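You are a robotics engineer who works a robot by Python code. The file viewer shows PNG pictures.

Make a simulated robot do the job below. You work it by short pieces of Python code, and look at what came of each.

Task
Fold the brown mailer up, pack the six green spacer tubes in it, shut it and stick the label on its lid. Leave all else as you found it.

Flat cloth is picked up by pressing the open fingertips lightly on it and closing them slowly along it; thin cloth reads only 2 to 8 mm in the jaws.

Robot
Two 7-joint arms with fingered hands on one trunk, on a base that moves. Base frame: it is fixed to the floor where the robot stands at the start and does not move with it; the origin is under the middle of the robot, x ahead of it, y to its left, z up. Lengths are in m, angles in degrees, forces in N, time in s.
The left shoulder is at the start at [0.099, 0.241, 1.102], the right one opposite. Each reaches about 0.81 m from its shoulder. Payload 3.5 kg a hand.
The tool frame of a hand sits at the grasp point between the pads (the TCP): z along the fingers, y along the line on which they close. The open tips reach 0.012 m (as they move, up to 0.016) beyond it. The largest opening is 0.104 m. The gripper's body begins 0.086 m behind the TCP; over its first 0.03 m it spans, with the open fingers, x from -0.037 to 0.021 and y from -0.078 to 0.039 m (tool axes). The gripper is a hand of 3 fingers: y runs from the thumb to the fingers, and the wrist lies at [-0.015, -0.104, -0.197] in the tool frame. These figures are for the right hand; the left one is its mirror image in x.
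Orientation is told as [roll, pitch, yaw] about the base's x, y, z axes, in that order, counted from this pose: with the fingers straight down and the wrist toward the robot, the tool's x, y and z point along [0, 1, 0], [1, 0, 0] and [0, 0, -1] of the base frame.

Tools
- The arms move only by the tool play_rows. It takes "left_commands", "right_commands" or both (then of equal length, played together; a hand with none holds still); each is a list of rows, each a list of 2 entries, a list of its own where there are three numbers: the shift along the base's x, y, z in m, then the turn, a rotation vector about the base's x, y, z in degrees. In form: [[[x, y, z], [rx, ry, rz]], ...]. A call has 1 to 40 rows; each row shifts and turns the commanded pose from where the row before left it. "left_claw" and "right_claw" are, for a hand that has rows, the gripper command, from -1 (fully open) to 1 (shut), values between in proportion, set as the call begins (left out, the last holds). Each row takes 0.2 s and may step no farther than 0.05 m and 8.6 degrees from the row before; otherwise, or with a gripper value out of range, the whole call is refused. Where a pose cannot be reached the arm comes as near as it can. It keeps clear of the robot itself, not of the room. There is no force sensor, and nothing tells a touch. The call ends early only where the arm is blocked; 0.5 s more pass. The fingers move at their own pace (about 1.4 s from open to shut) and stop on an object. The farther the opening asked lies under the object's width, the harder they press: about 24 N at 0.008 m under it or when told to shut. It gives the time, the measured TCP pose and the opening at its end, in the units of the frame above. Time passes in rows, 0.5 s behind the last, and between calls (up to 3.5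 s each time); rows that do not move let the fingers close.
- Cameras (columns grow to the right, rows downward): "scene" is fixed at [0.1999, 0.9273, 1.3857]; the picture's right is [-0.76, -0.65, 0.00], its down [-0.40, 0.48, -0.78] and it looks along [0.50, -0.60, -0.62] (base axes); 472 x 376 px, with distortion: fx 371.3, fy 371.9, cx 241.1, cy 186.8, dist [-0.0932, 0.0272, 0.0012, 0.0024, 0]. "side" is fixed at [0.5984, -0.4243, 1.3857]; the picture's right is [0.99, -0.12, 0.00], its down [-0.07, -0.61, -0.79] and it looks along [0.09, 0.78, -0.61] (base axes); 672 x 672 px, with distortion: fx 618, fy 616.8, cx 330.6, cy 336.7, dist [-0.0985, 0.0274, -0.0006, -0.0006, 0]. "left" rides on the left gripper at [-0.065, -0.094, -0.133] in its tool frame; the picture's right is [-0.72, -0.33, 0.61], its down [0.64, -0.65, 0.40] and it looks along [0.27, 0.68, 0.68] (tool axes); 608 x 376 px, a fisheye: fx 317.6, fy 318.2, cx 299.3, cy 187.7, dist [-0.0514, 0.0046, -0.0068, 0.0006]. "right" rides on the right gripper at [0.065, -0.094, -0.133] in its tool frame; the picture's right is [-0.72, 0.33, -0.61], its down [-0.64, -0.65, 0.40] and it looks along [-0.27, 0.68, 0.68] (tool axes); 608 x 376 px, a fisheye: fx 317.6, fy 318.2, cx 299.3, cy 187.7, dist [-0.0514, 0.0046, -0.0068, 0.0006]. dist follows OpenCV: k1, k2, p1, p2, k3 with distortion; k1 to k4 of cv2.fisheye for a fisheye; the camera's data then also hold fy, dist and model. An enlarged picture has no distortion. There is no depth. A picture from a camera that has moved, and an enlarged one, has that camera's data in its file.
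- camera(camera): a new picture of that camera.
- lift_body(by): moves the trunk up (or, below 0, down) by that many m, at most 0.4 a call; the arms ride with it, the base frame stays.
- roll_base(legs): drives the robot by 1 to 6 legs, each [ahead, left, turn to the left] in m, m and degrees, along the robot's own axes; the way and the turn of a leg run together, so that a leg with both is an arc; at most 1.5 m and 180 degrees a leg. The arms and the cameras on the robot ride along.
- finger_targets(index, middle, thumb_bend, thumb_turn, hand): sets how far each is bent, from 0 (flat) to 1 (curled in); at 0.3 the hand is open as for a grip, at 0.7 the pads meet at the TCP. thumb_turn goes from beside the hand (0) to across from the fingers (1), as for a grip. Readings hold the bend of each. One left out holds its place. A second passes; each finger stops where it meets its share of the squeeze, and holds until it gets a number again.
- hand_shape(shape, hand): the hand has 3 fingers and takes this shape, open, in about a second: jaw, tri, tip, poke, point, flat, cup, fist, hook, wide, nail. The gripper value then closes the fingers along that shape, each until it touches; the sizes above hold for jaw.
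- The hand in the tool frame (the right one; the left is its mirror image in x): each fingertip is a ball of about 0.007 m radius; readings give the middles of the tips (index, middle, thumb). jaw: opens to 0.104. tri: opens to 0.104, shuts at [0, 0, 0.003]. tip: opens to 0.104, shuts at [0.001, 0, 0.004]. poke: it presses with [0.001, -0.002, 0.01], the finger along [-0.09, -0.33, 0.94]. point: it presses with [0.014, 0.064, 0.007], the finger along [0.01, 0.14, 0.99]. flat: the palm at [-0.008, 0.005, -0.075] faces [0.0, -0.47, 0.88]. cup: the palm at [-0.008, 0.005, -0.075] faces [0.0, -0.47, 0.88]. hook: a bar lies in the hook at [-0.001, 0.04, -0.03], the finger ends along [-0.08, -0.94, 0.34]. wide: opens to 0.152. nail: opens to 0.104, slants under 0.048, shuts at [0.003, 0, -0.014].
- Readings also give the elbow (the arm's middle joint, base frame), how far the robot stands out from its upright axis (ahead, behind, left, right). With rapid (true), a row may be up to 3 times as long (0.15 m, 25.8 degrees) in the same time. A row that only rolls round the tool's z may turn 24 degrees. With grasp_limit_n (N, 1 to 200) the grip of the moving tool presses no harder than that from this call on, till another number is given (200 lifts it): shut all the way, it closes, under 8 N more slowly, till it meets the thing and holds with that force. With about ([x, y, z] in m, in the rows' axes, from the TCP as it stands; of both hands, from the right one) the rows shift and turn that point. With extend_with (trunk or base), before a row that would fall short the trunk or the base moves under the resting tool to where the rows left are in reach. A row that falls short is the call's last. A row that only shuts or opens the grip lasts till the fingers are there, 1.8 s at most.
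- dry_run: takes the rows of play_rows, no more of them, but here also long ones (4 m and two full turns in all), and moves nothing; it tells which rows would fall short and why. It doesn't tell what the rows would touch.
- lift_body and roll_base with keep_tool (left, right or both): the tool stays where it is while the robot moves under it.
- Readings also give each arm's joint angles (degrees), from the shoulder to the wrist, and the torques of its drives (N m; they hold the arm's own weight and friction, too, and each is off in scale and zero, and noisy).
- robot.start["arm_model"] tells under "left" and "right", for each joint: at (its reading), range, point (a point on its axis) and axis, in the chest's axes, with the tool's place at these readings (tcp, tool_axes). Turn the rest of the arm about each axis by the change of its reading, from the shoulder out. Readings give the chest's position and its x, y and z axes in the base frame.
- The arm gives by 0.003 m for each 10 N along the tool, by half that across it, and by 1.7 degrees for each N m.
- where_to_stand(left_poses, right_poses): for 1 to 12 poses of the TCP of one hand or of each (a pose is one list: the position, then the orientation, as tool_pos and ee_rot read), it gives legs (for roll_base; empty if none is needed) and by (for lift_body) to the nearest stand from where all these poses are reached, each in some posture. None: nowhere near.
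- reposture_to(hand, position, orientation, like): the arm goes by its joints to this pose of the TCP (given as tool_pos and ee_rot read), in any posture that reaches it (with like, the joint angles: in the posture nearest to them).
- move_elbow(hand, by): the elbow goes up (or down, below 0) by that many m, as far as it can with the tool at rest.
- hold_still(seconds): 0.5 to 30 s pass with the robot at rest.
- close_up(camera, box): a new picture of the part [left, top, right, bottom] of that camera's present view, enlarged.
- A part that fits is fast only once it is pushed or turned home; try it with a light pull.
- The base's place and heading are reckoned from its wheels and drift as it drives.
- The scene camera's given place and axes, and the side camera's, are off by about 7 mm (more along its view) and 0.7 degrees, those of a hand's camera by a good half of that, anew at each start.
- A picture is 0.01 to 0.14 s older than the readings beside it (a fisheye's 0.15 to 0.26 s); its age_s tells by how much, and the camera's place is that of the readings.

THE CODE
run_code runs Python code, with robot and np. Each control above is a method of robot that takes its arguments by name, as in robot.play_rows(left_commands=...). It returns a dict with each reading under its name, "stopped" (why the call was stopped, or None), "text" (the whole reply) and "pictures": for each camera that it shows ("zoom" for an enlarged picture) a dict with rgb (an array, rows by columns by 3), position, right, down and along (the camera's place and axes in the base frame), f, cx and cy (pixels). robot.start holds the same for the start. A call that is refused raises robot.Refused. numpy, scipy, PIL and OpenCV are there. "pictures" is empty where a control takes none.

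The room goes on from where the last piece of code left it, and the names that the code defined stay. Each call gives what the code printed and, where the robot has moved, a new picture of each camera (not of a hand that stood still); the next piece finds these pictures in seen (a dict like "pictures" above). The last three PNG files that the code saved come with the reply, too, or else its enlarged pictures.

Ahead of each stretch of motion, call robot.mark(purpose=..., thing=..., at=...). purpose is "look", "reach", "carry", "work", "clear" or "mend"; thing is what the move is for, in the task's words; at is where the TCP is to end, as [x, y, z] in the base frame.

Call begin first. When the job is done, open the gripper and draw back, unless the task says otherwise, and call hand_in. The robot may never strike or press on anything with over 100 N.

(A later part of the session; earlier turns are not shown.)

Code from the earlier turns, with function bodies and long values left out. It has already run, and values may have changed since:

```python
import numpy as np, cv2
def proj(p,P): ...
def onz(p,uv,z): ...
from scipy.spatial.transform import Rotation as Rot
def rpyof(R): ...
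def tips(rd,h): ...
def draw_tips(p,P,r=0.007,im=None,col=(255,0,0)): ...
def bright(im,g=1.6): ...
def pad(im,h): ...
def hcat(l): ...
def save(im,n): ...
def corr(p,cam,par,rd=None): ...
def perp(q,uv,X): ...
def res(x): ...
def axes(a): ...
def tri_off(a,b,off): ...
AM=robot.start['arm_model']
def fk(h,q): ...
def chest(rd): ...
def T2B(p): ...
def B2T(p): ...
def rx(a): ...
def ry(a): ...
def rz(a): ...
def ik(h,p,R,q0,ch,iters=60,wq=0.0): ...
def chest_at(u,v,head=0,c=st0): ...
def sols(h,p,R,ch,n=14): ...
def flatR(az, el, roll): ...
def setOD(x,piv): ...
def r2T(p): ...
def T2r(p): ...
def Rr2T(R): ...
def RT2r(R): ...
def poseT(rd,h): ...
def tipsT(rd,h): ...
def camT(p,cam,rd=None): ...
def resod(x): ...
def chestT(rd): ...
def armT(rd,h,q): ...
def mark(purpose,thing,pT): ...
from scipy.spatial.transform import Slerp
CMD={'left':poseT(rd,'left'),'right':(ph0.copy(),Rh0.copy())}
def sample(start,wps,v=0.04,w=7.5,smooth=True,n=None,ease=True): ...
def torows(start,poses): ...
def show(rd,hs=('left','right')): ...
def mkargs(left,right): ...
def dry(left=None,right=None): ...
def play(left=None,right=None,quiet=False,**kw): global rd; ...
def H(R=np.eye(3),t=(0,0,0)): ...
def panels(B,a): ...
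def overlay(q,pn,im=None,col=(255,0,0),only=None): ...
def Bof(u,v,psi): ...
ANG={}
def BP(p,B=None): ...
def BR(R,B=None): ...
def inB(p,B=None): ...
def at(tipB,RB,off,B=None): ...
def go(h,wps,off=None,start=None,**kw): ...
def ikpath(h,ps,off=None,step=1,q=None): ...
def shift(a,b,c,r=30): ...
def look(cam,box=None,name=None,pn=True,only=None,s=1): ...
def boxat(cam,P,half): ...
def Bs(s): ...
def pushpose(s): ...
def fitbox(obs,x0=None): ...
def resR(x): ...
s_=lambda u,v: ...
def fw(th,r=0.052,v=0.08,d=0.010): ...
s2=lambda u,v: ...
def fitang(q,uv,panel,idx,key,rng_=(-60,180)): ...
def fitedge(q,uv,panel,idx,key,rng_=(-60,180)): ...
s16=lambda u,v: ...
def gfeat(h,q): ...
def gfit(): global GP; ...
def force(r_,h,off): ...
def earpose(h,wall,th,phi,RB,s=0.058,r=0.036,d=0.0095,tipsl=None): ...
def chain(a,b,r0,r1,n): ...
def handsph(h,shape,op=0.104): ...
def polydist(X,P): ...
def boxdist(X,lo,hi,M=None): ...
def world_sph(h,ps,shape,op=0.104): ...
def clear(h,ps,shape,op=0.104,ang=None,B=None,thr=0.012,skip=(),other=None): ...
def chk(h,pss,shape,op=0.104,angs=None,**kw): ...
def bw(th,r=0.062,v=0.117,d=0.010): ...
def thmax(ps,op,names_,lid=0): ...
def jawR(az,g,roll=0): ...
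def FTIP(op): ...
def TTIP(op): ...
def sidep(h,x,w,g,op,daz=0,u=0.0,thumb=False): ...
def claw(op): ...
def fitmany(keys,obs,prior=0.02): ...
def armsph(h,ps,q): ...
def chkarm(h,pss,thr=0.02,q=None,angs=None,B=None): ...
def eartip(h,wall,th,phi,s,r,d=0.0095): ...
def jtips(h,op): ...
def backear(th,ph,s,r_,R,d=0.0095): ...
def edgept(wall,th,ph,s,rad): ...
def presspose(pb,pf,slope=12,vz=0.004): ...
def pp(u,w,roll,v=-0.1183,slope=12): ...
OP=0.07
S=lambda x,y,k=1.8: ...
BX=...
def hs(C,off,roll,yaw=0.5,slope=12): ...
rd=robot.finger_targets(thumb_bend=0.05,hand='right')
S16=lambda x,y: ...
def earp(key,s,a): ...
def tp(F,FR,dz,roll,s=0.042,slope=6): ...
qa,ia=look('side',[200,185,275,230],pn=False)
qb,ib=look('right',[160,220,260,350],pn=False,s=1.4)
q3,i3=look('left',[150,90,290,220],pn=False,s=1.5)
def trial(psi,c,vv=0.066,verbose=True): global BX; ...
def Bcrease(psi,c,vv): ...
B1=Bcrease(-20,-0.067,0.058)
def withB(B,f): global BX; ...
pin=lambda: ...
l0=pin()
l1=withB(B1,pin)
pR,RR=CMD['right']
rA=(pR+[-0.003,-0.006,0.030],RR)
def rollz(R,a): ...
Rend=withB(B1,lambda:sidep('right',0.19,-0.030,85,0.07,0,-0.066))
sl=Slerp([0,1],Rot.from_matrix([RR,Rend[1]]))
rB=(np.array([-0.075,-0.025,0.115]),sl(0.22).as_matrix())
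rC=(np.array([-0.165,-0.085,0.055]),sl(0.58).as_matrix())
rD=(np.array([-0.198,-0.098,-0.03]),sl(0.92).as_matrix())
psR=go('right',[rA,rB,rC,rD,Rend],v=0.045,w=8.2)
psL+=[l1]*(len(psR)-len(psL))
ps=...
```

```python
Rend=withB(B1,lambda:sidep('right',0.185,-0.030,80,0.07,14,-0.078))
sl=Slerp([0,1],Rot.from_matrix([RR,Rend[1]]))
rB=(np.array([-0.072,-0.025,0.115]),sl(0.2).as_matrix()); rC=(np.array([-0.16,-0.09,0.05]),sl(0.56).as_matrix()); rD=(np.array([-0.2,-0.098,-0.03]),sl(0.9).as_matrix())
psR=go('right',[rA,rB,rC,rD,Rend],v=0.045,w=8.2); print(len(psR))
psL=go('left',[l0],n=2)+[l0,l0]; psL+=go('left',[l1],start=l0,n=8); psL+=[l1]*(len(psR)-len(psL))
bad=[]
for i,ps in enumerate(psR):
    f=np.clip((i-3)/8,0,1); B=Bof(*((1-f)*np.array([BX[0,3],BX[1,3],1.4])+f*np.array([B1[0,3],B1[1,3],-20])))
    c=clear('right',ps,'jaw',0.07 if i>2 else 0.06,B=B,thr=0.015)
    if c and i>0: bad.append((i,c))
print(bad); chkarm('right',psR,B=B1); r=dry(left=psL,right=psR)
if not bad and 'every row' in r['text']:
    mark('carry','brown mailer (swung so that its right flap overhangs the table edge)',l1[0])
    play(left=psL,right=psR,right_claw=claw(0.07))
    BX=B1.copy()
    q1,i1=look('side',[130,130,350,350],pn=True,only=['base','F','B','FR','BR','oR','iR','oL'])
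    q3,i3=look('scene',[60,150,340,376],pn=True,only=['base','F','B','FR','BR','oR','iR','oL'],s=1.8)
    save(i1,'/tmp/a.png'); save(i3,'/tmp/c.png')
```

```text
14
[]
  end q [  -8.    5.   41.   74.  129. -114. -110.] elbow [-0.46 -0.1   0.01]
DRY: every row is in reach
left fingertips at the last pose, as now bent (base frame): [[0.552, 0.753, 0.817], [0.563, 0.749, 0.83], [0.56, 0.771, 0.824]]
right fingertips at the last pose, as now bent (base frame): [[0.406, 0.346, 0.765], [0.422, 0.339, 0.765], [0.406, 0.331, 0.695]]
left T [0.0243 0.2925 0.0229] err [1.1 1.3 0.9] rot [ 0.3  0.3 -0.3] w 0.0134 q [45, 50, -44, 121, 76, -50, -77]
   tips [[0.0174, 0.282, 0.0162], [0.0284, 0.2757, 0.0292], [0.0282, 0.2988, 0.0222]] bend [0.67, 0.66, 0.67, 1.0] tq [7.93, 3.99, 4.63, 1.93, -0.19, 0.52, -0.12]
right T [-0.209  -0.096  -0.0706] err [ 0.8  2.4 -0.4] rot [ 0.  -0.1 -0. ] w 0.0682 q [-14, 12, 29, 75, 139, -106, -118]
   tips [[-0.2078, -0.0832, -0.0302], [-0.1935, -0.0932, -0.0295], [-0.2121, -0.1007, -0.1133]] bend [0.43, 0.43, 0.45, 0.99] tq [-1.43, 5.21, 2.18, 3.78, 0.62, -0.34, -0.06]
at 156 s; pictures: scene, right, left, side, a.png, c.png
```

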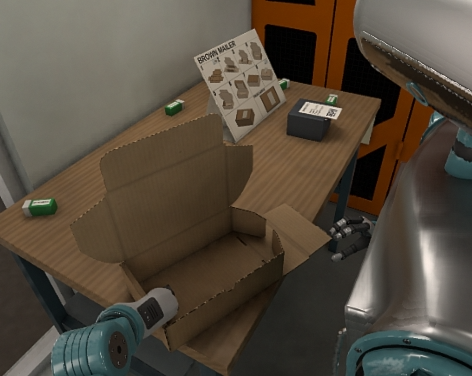

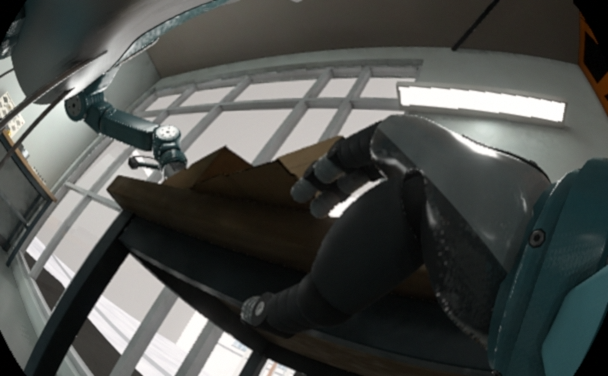

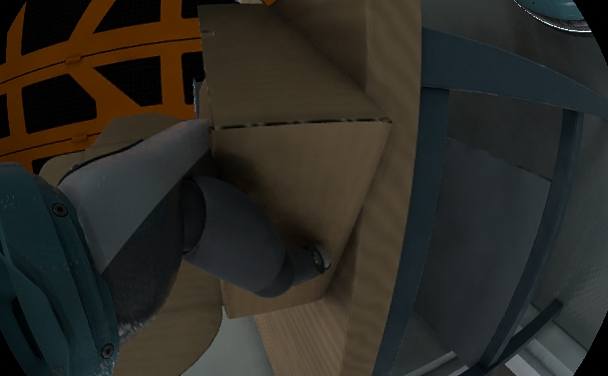

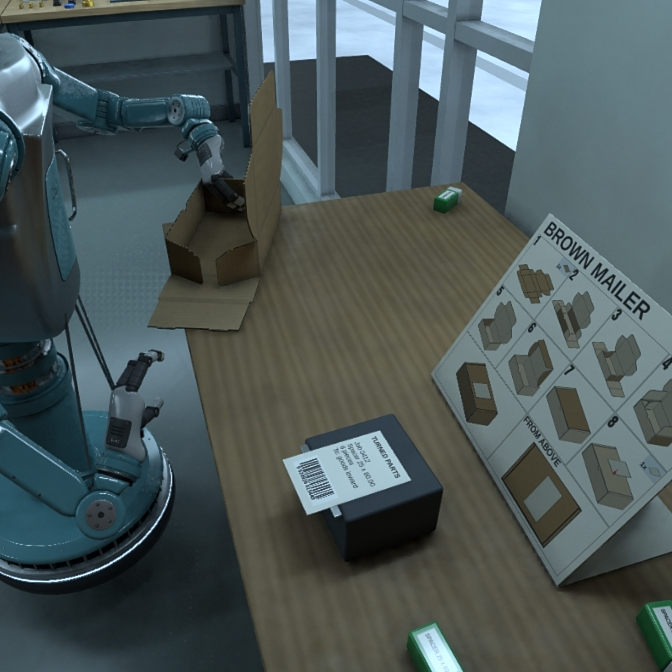

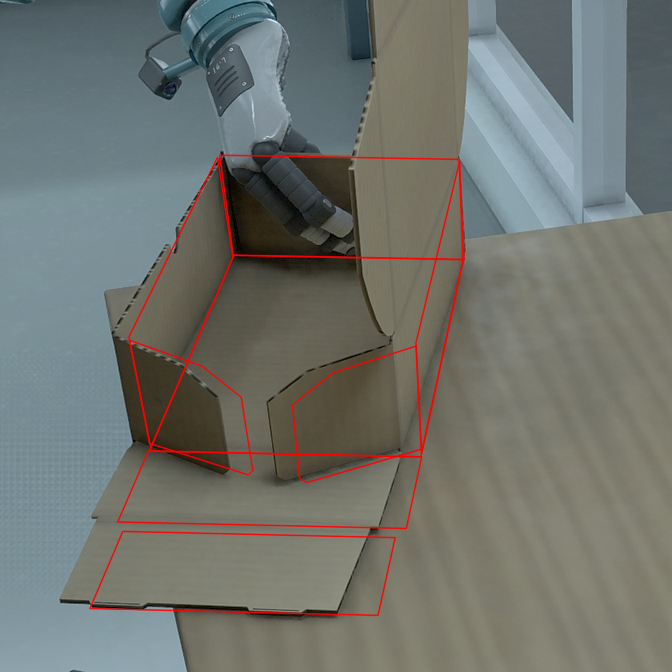

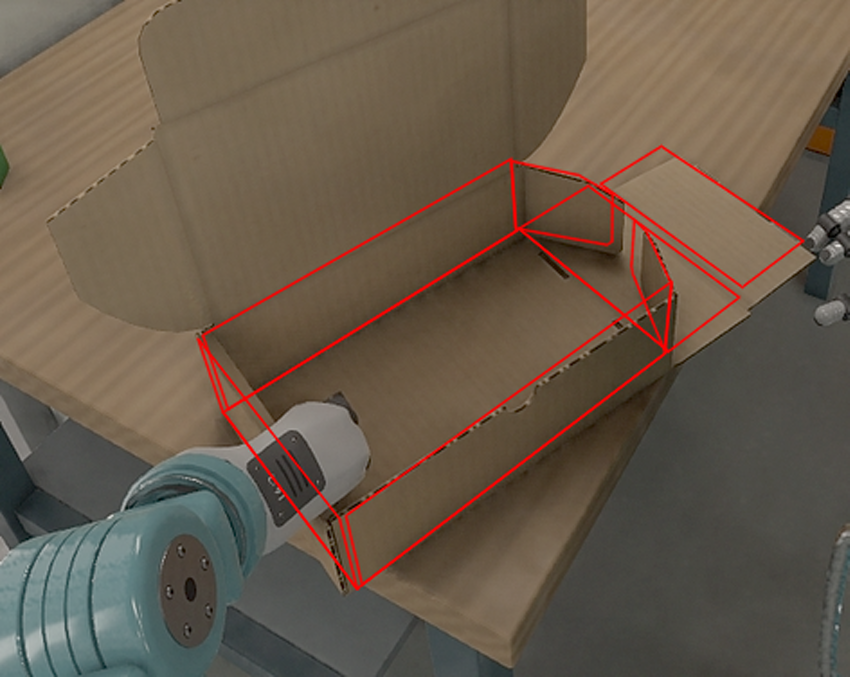

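```python
BX=fitbox([(q1,[61,601],[-0.075,-0.278,0]),(q1,[338,611],[0.075,-0.278,0]),(q1,[92,518],[-0.08,-0.199,0]),(q1,[378,528],[0.08,-0.199,0]),(q1,[133,441],[-0.08,-0.126,0]),(q3,S(815,257),[-0.075,-0.278,0]),(q3,S(751,315),[-0.08,-0.199,0]),(q3,S(677,367),[-0.08,-0.126,0]),(q3,S(346,594),[-0.08,0.127,0]),(q3,S(328,519),[-0.08,0.127,0.073])])
fitmany(['F','FR'],[(q1,[113,334],'F',2),(q1,[219,398],'FR',3),(q1,[230,470],'FR',2),(q3,S(676,293),'F',2),(q3,S(642,227),'FR',3)])
fitmany(['B','BR'],[(q1,[391,341],'B',1),(q1,[268,403],'BR',3),(q1,[276,477],'BR',2),(q3,S(623,203),'BR',3),(q3,S(623,250),'BR',2)])
pn=panels(BX,ANG); print(inB(pn['FR']).round(3).tolist(),inB(pn['BR']).round(3).tolist())
q1,i1=look('side',[130,130,350,350],pn=True,only=['base','F','B','FR','BR','oR','iR','oL'])
q3,i3=look('scene',[60,150,340,376],pn=True,only=['base','F','B','FR','BR','oR','iR','oL'],s=1.8)
save(i1,'/tmp/a.png'); save(i3,'/tmp/c.png')
print('table edge',onz(q1,[176,612],-0.002),onz(q1,[188,668],-0.002),onz(q3,S(600,520),-0.002))
print('tips',[inB(t).round(3) for t in tipsT(rd,'right')], proj(q3,tipsT(rd,'right'))*1.8)
```

```text
box [ -0.0282   0.18   -22.8165] rms mm 2.09
{'F': 90.1, 'FR': 62.4} rms 1.6
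{'B': 89.3, 'BR': 56.3} rms 1.2
[[-0.079, -0.123, 0.003], [-0.016, -0.156, 0.003], [-0.012, -0.158, 0.007], [-0.012, -0.158, 0.055], [-0.034, -0.146, 0.068], [-0.079, -0.122, 0.071]] [[0.08, -0.122, 0.003], [0.02, -0.162, 0.004], [0.016, -0.165, 0.008], [0.017, -0.165, 0.056], [0.038, -0.151, 0.069], [0.08, -0.122, 0.071]]
table edge [[-0.1472 -0.0734 -0.002 ]] [[-0.1476 -0.1217 -0.002 ]] [[-0.1575  0.2186 -0.002 ]]
tips [array([-0.063, -0.312, -0.03 ]), array([-0.046, -0.316, -0.029]), array([-0.061, -0.33 , -0.113])] [[829.9004 255.8214]
 [816.3684 240.9814]
 [826.7342 313.0274]]
at 156 s; pictures: a.png, c.png
```

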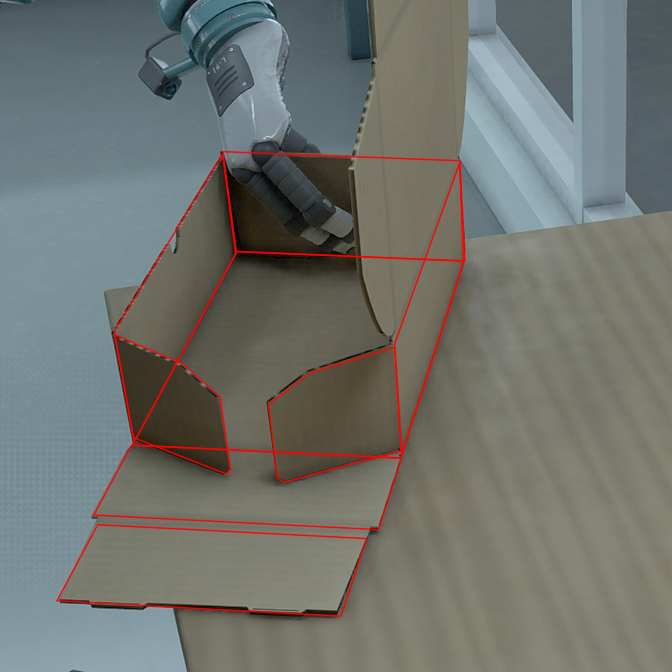

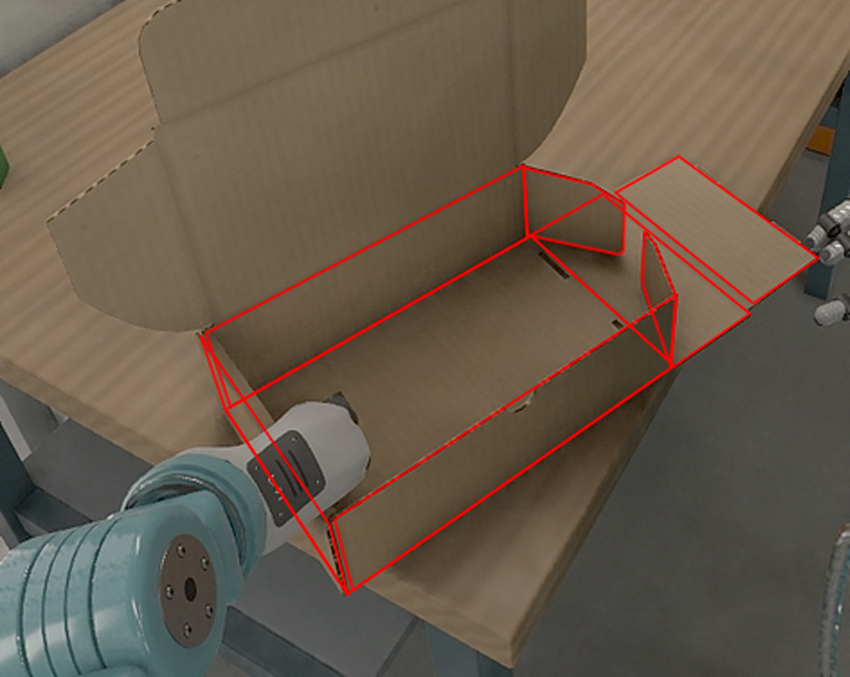

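```python
TT=TTIP(0.104); print(TT)
def earL(g,w=0.001,v=-0.070): return at([0.0005,v,w],jawR(-90,g),TT)
wps=[(BP([0.0,0.123,0.062]),BR(ry(-32)@jawR(-90,2))),(BP([0.0,0.095,0.108]),BR(ry(-17)@jawR(-90,5))),(BP([0,-0.02,0.118]),BR(ry(-4)@jawR(-90,9))),earL(12,0.075,-0.068),earL(12,0.03),earL(12,0.012)]
psL=go('left',wps,v=0.045,w=8)+[earL(12,0.005),earL(12,0.001)]
print(len(psL)); chk('left',psL,'jaw',[0.02,0.04,0.055,0.07,0.085,0.1]+[0.104]*20,thr=0.008); chkarm('left',psL); dry(left=psL)
print([inB(psL[-1][0]+psL[-1][1]@t).round(4) for t in jtips('left',0.104)])
```

```text
[ 0.     -0.0588  0.0026]
14
  0 [('iL', 'middle', 1), ('iL', 'index', 1), ('oL', 'thumb', 3), ('sL', 'index', 5), ('FL', 'index', 6)]
  11 [('base', 'thumb', 4), ('FR', 'index', 4), ('table', 'thumb', 7)]
  12 [('base', 'thumb', -3), ('FR', 'index', 0), ('table', 'thumb', 0)]
  13 [('base', 'thumb', -7), ('table', 'thumb', -4), ('FR', 'index', -2)]
  end q [ 67.   9. -66.  92.  86. -68. -44.] elbow [-0.12  0.44  0.13]
DRY: every row is in reach
left fingertips at the last pose, as now bent (base frame): [[0.496, 0.508, 0.817], [0.513, 0.503, 0.818], [0.507, 0.526, 0.815]]
[array([-0.006 , -0.1838,  0.0242]), array([ 0.0111, -0.1857,  0.0242]), array([ 0.0002, -0.0704,  0.0011])]
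at 156 s; pictures: scene, side
```

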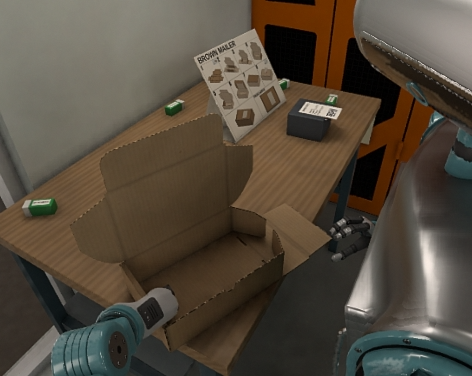

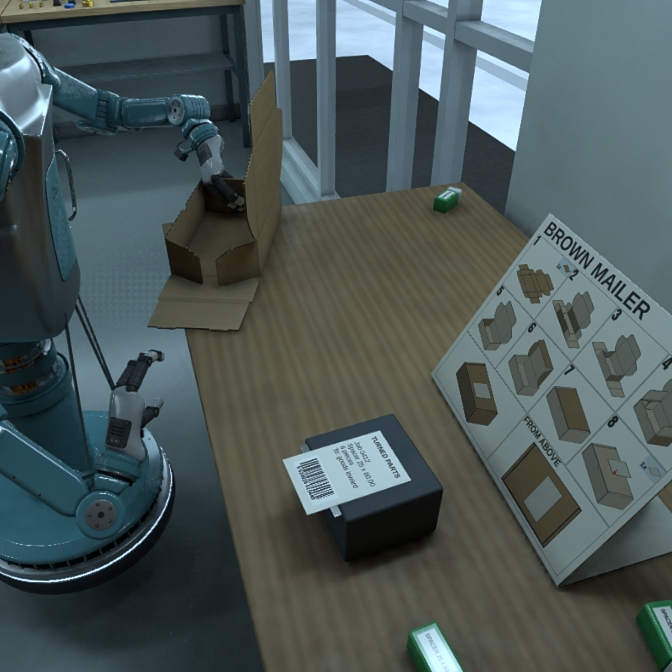

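```python
def earL(g,w=0.001,v=-0.072): return at([0.0005,v,w],jawR(-90,g),TT)
wps=[(BP([0.0,0.123,0.062]),BR(ry(-32)@jawR(-90,2))),(BP([0.0,0.095,0.108]),BR(ry(-17)@jawR(-90,5))),(BP([0,-0.02,0.118]),BR(ry(-4)@jawR(-90,9))),earL(11,0.075,-0.072),earL(11,0.03,-0.073),earL(11,0.012)]
psL=[CMD['left']]+go('left',wps,v=0.045,w=8)+[earL(11,0.005),earL(11,0.001)]
mark('reach','right ears of the mailer',psL[-1][0])
play(left=psL,left_claw=-1)
print(force(rd,'left',TT)); print([inB(t).round(4) for t in tipsT(rd,'left')])
q1,i1=look('side',[130,130,350,350],pn=True,only=['base','FR','BR','oR','iR'])
q3,i3=look('scene',[60,150,340,376],pn=False,s=1.8)
q2,i2=look('left',pn=False,s=1.6)
save(i1,'/tmp/a.png'); save(i2,'/tmp/b.png'); save(i3,'/tmp/c.png')
```

```text
left T [-0.0769  0.0618  0.02  ] err [1.  1.1 5.2] rot [ 0.8 -0.4 -0.3] w 0.1009 q [67, 8, -66, 92, 84, -70, -42]
   tips [[-0.1034, 0.0135, 0.0257], [-0.0895, 0.0037, 0.0262], [-0.0544, 0.1159, 0.0075]] bend [0.32, 0.3, 0.32, 0.97] tq [8.48, 0.82, 1.04, 0.32, -0.73, -0.46, -0.1]
(array([  0.5,   2.5, -11.9]), array([-2.7 ,  3.13, -3.59, -2.44, -1.18, -0.93, -0.14]))
[array([-0.0048, -0.1826,  0.0257]), array([ 0.0119, -0.1863,  0.0262]), array([ 0.0007, -0.0693,  0.0075])]
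at 164 s; pictures: scene, left, side, a.png, b.png, c.png
```

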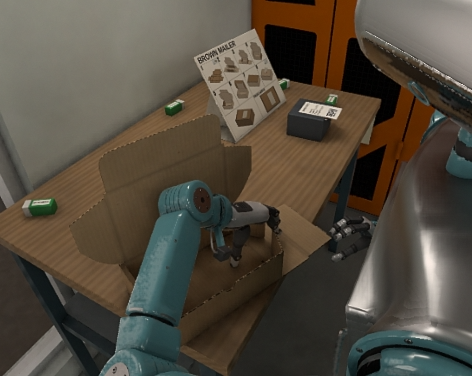

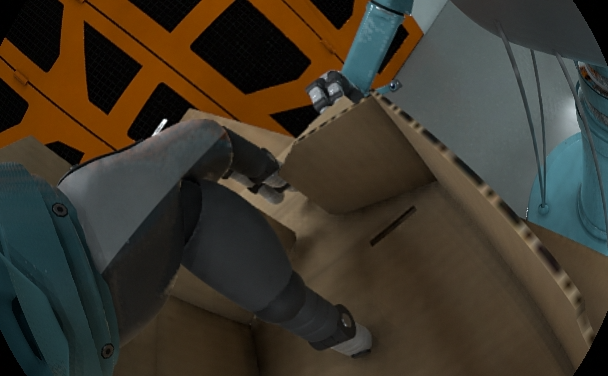

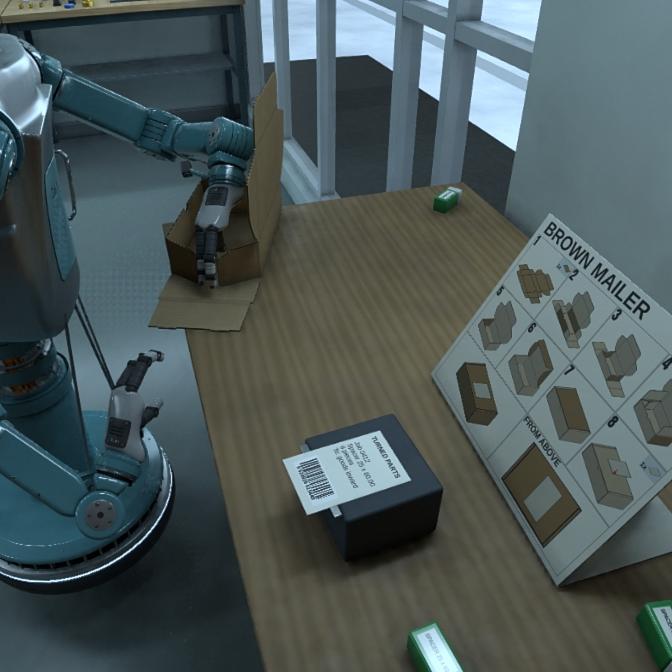

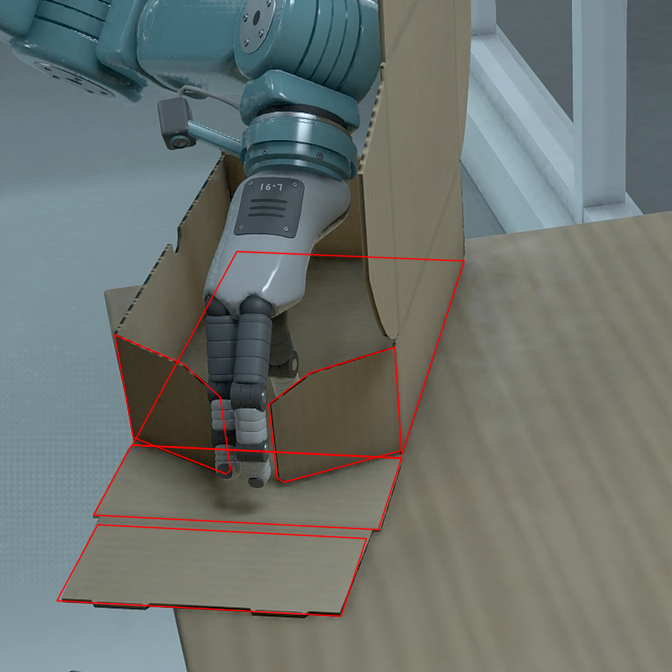

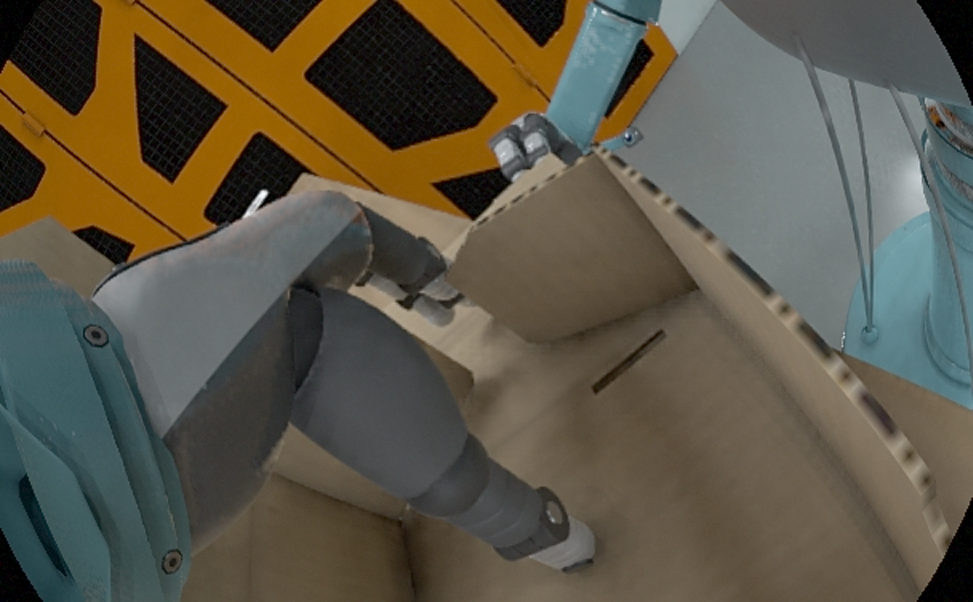

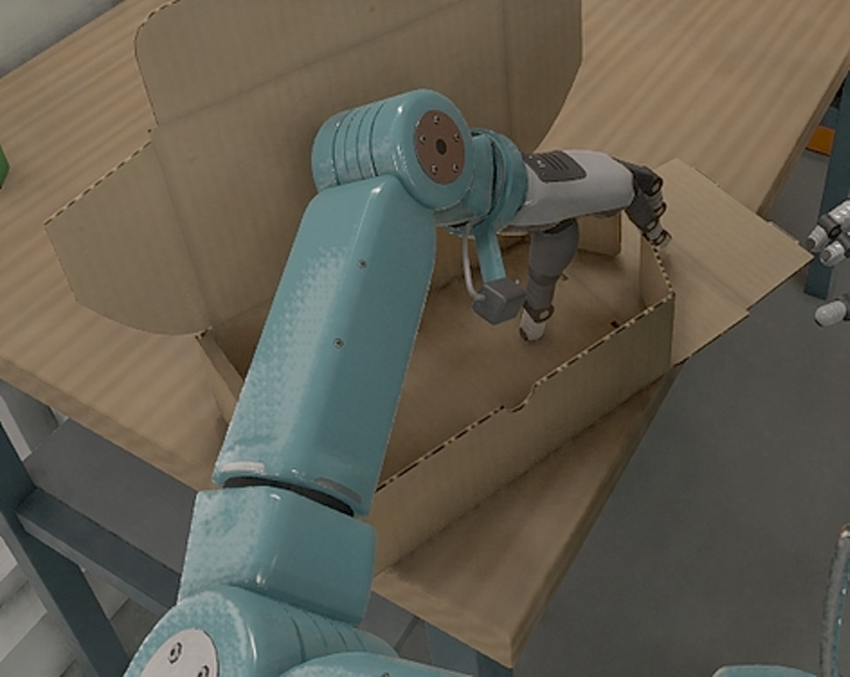

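```python
mark('work','right ears of the mailer',CMD['left'][0])
rd=robot.finger_targets(index=0.72,middle=0.72,hand='left'); show(rd,['left'])
print(rd['left_fingertips'])
print(force(rd,'left',TT)); print([inB(t).round(4) for t in tipsT(rd,'left')])
ANG.update(FR=92,BR=92)
q1,i1=look('side',[130,160,320,350],pn=True,only=['base','oR','iR'])
q3,i3=look('scene',[180,170,340,298],pn=False,s=1.8)
q2,i2=look('left',pn=False,s=1.6)
save(i1,'/tmp/a.png'); save(i2,'/tmp/b.png'); save(i3,'/tmp/c.png')
```

```text
left T [-0.0769  0.062   0.0202] err [1.  1.3 5.4] rot [ 0.8 -0.6 -0.3] w 0.0647 q [67, 7, -66, 92, 84, -70, -42]
   tips [[-0.0922, 0.0473, 0.0175], [-0.0766, 0.0324, 0.0188], [-0.0536, 0.1156, 0.0085]] bend [0.58, 0.54, 0.35, 0.98] tq [7.7, 0.73, 0.6, 0.2, -0.68, -0.44, -0.13]
[[-0.0083, 0.0188, 0.006], [0.0119, 0.0265, 0.0061], [0.0003, -0.0595, 0.0014]]
(array([  0.4,   1.7, -13.5]), array([-3.48,  3.04, -4.04, -2.54, -1.13, -0.91, -0.17]))
[array([-0.0075, -0.1471,  0.0175]), array([ 0.0127, -0.1548,  0.0188]), array([ 0.0015, -0.0693,  0.0085])]
at 166 s; pictures: scene, left, side, a.png, b.png, c.png
```

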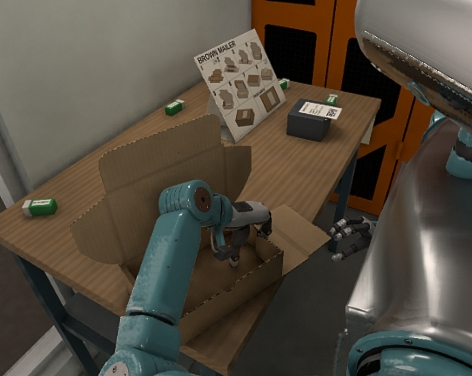

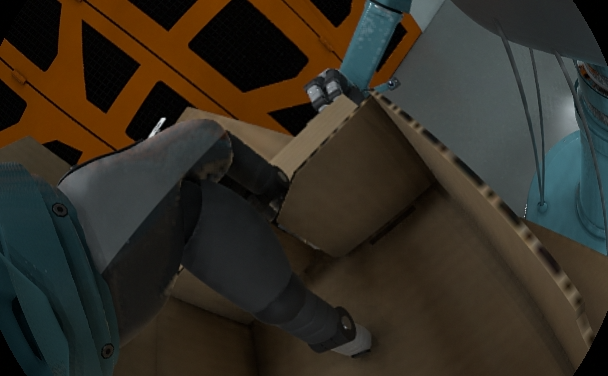

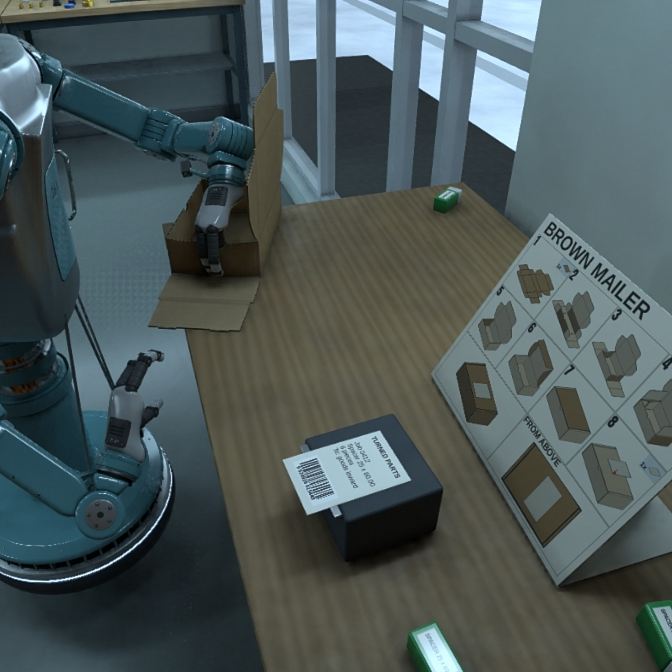

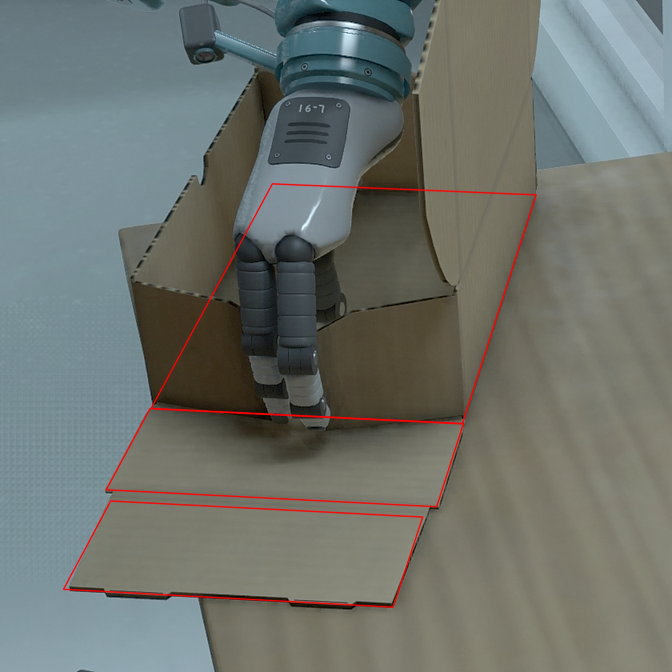

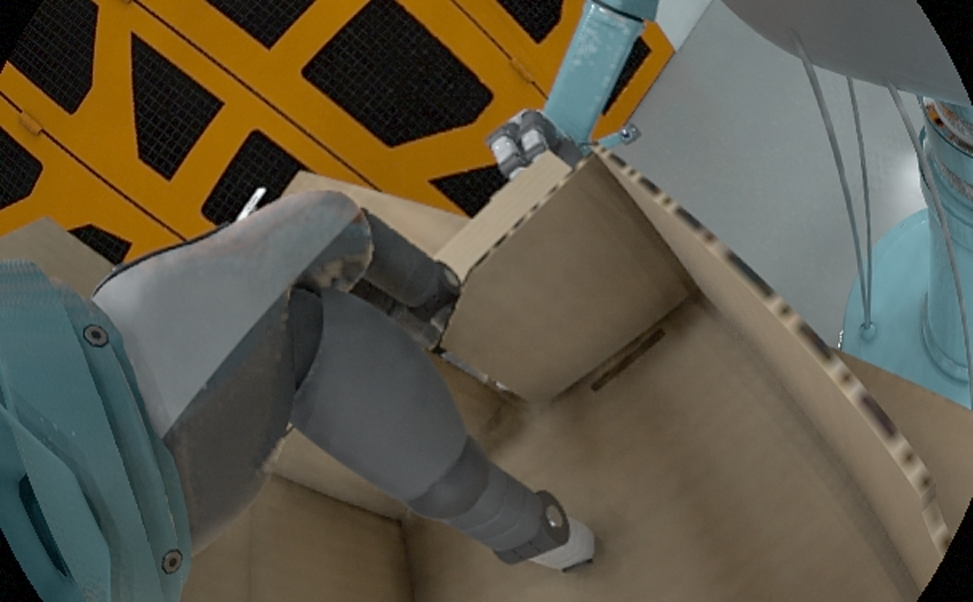

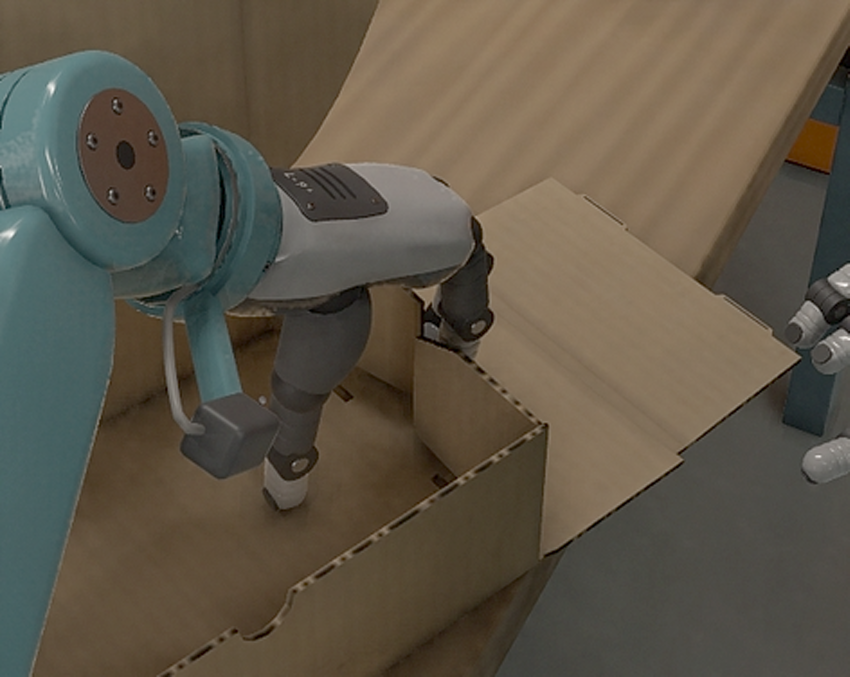

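```python
r=robot.camera(camera='side'); print(r['text'][:500])
```

```text
taken
at 167 s; pictures: none, as the robot has not moved
```

```python
rd=robot.finger_targets(index=0.9,middle=0.92,hand='left'); show(rd,['left'])
print(rd['left_fingertips'])
print(force(rd,'left',TT)); print([inB(t).round(4) for t in tipsT(rd,'left')])
q1,i1=look('side',[130,160,320,350],pn=True,only=['base','oR','iR'])
q2,i2=look('left',pn=False,s=1.6)
save(i1,'/tmp/a.png'); save(i2,'/tmp/b.png')
```

```text
left T [-0.077   0.062   0.0201] err [0.9 1.3 5.3] rot [ 0.9 -0.6 -0.3] w 0.0381 q [67, 7, -66, 92, 84, -70, -42]
   tips [[-0.0786, 0.0716, 0.0246], [-0.0588, 0.0794, 0.0366], [-0.0538, 0.1155, 0.0085]] bend [0.77, 0.83, 0.35, 0.98] tq [7.73, 1.16, 1.2, 0.29, -0.67, -0.44, -0.09]
[[-0.0053, -0.0073, -0.0059], [0.0099, -0.02, -0.0202], [0.0003, -0.0595, 0.0014]]
(array([  0.3,   2.4, -12.2]), array([-3.46,  3.47, -3.44, -2.46, -1.12, -0.91, -0.13]))
[array([-0.0045, -0.1195,  0.0246]), array([ 0.0108, -0.1046,  0.0366]), array([ 0.0015, -0.0694,  0.0085])]
at 168 s; pictures: scene, left, side, a.png, b.png
```

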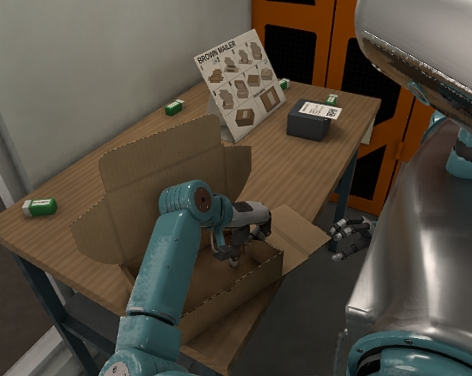

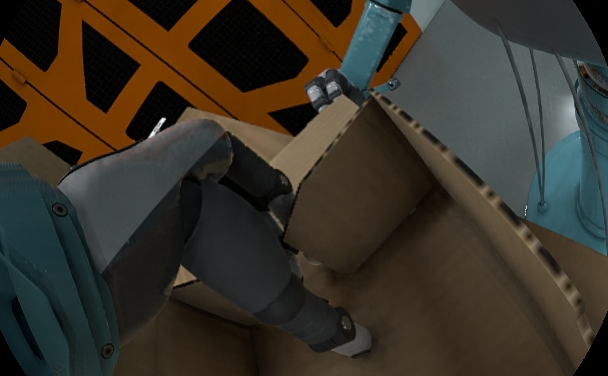

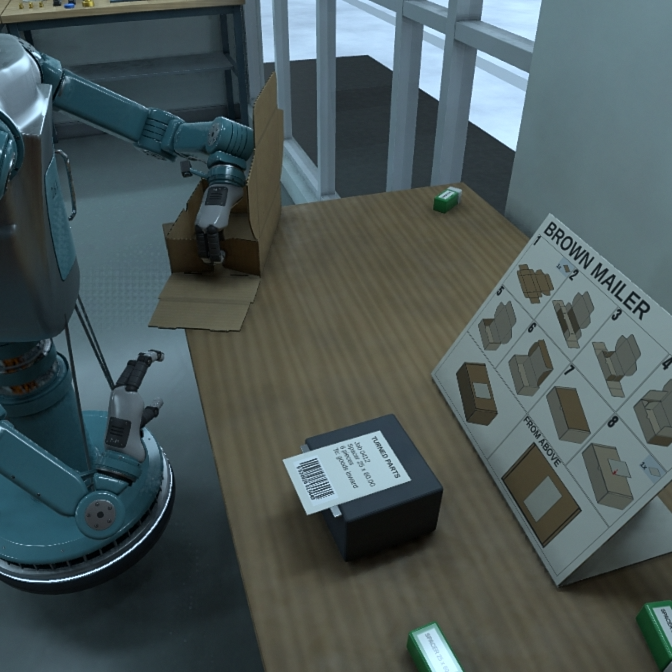

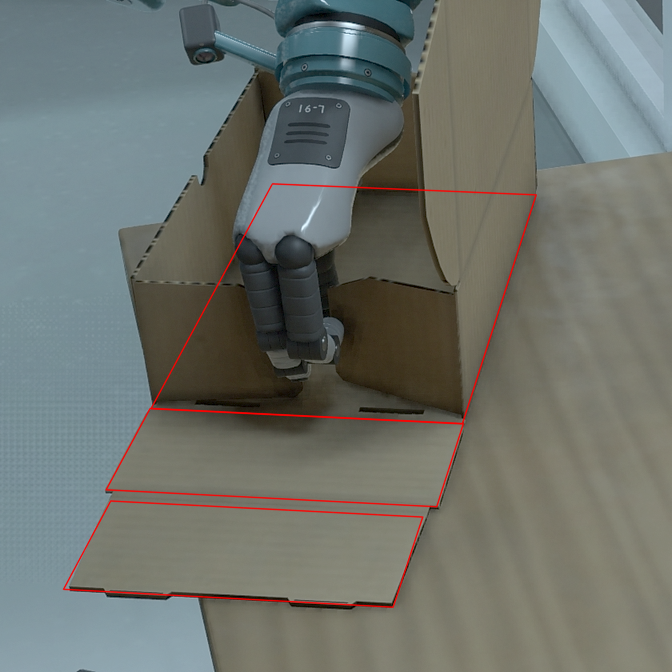

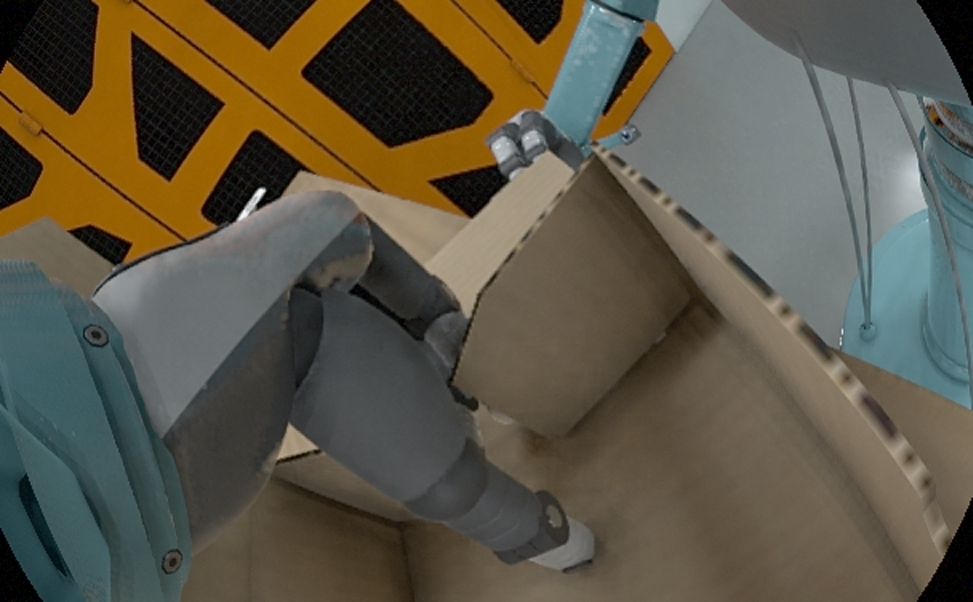

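```python
ANG.update(FR=98,BR=110)
W=[(0.142,-0.026,82,11,-0.054),(0.135,0.0,84,11,-0.054),(0.128,0.04,84,10,-0.054),(0.112,0.075,80,8,-0.05),(0.091,0.099,74,5,-0.042),(0.070,0.112,68,2,-0.03)]
wps=[sidep('right',x,w,g,OP,dz,u) for x,w,g,dz,u in W]
ps=go('right',wps,off=FTIP(OP),v=0.025,w=6); print(len(ps))
chk('right',ps,'jaw',OP,skip=('oR','sR','iR'),thr=0.015); chkarm('right',ps); r=dry(right=ps)
if 'every row' in r['text']:
    mark('work','right side wall of the mailer',ps[-1][0])
    play(right=ps)
    print(force(rd,'right',FTIP(OP)),force(rd,'left',TT)); print([inB(t).round(4) for t in tipsT(rd,'right')],[inB(t).round(4) for t in tipsT(rd,'left')])
    q1,i1=look('side',[110,150,310,350],pn=False)
    q3,i3=look('scene',[180,150,360,294],pn=False,s=1.8)
    q2,i2=look('left',pn=False,s=1.6)
    save(i1,'/tmp/a.png'); save(i2,'/tmp/b.png'); save(i3,'/tmp/c.png')
```

```text
10
  end q [-16.  16.  23. 122. 127. -75. -85.] elbow [-0.49 -0.15  0.03]
DRY: every row is in reach
right fingertips at the last pose, as now bent (base frame): [[0.456, 0.459, 0.914], [0.472, 0.455, 0.914], [0.454, 0.424, 0.836]]
right T [-0.1389 -0.0046  0.0754] err [1.  1.9 0.4] rot [ 0.1 -0.  -0. ] w 0.072 q [-19, 23, 19, 122, 133, -68, -90]
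   tips [[-0.1369, 0.0148, 0.1113], [-0.1206, 0.0081, 0.1133], [-0.1447, -0.0165, 0.0339]] bend [0.44, 0.43, 0.41, 0.99] tq [0.59, 5.78, 2.21, 4.53, 0.94, -0.13, 0.0]
(array([-0.5, -0.2,  0.2]), array([ 0.59,  2.03,  0.09,  0.51,  0.02, -0.14, -0.05])) (array([  0.4,   2.2, -11.7]), array([-3.18,  3.4 , -3.27, -2.71, -1.01, -0.86, -0.16]))
[array([-0.0361, -0.1944,  0.1113]), array([-0.0185, -0.1943,  0.1133]), array([-0.0312, -0.2263,  0.0339])] [array([-0.0035, -0.1051,  0.0476]), array([ 0.0096, -0.1057,  0.0606]), array([ 0.0015, -0.0694,  0.0082])]
at 171 s; pictures: scene, right, side, a.png, b.png, c.png
```

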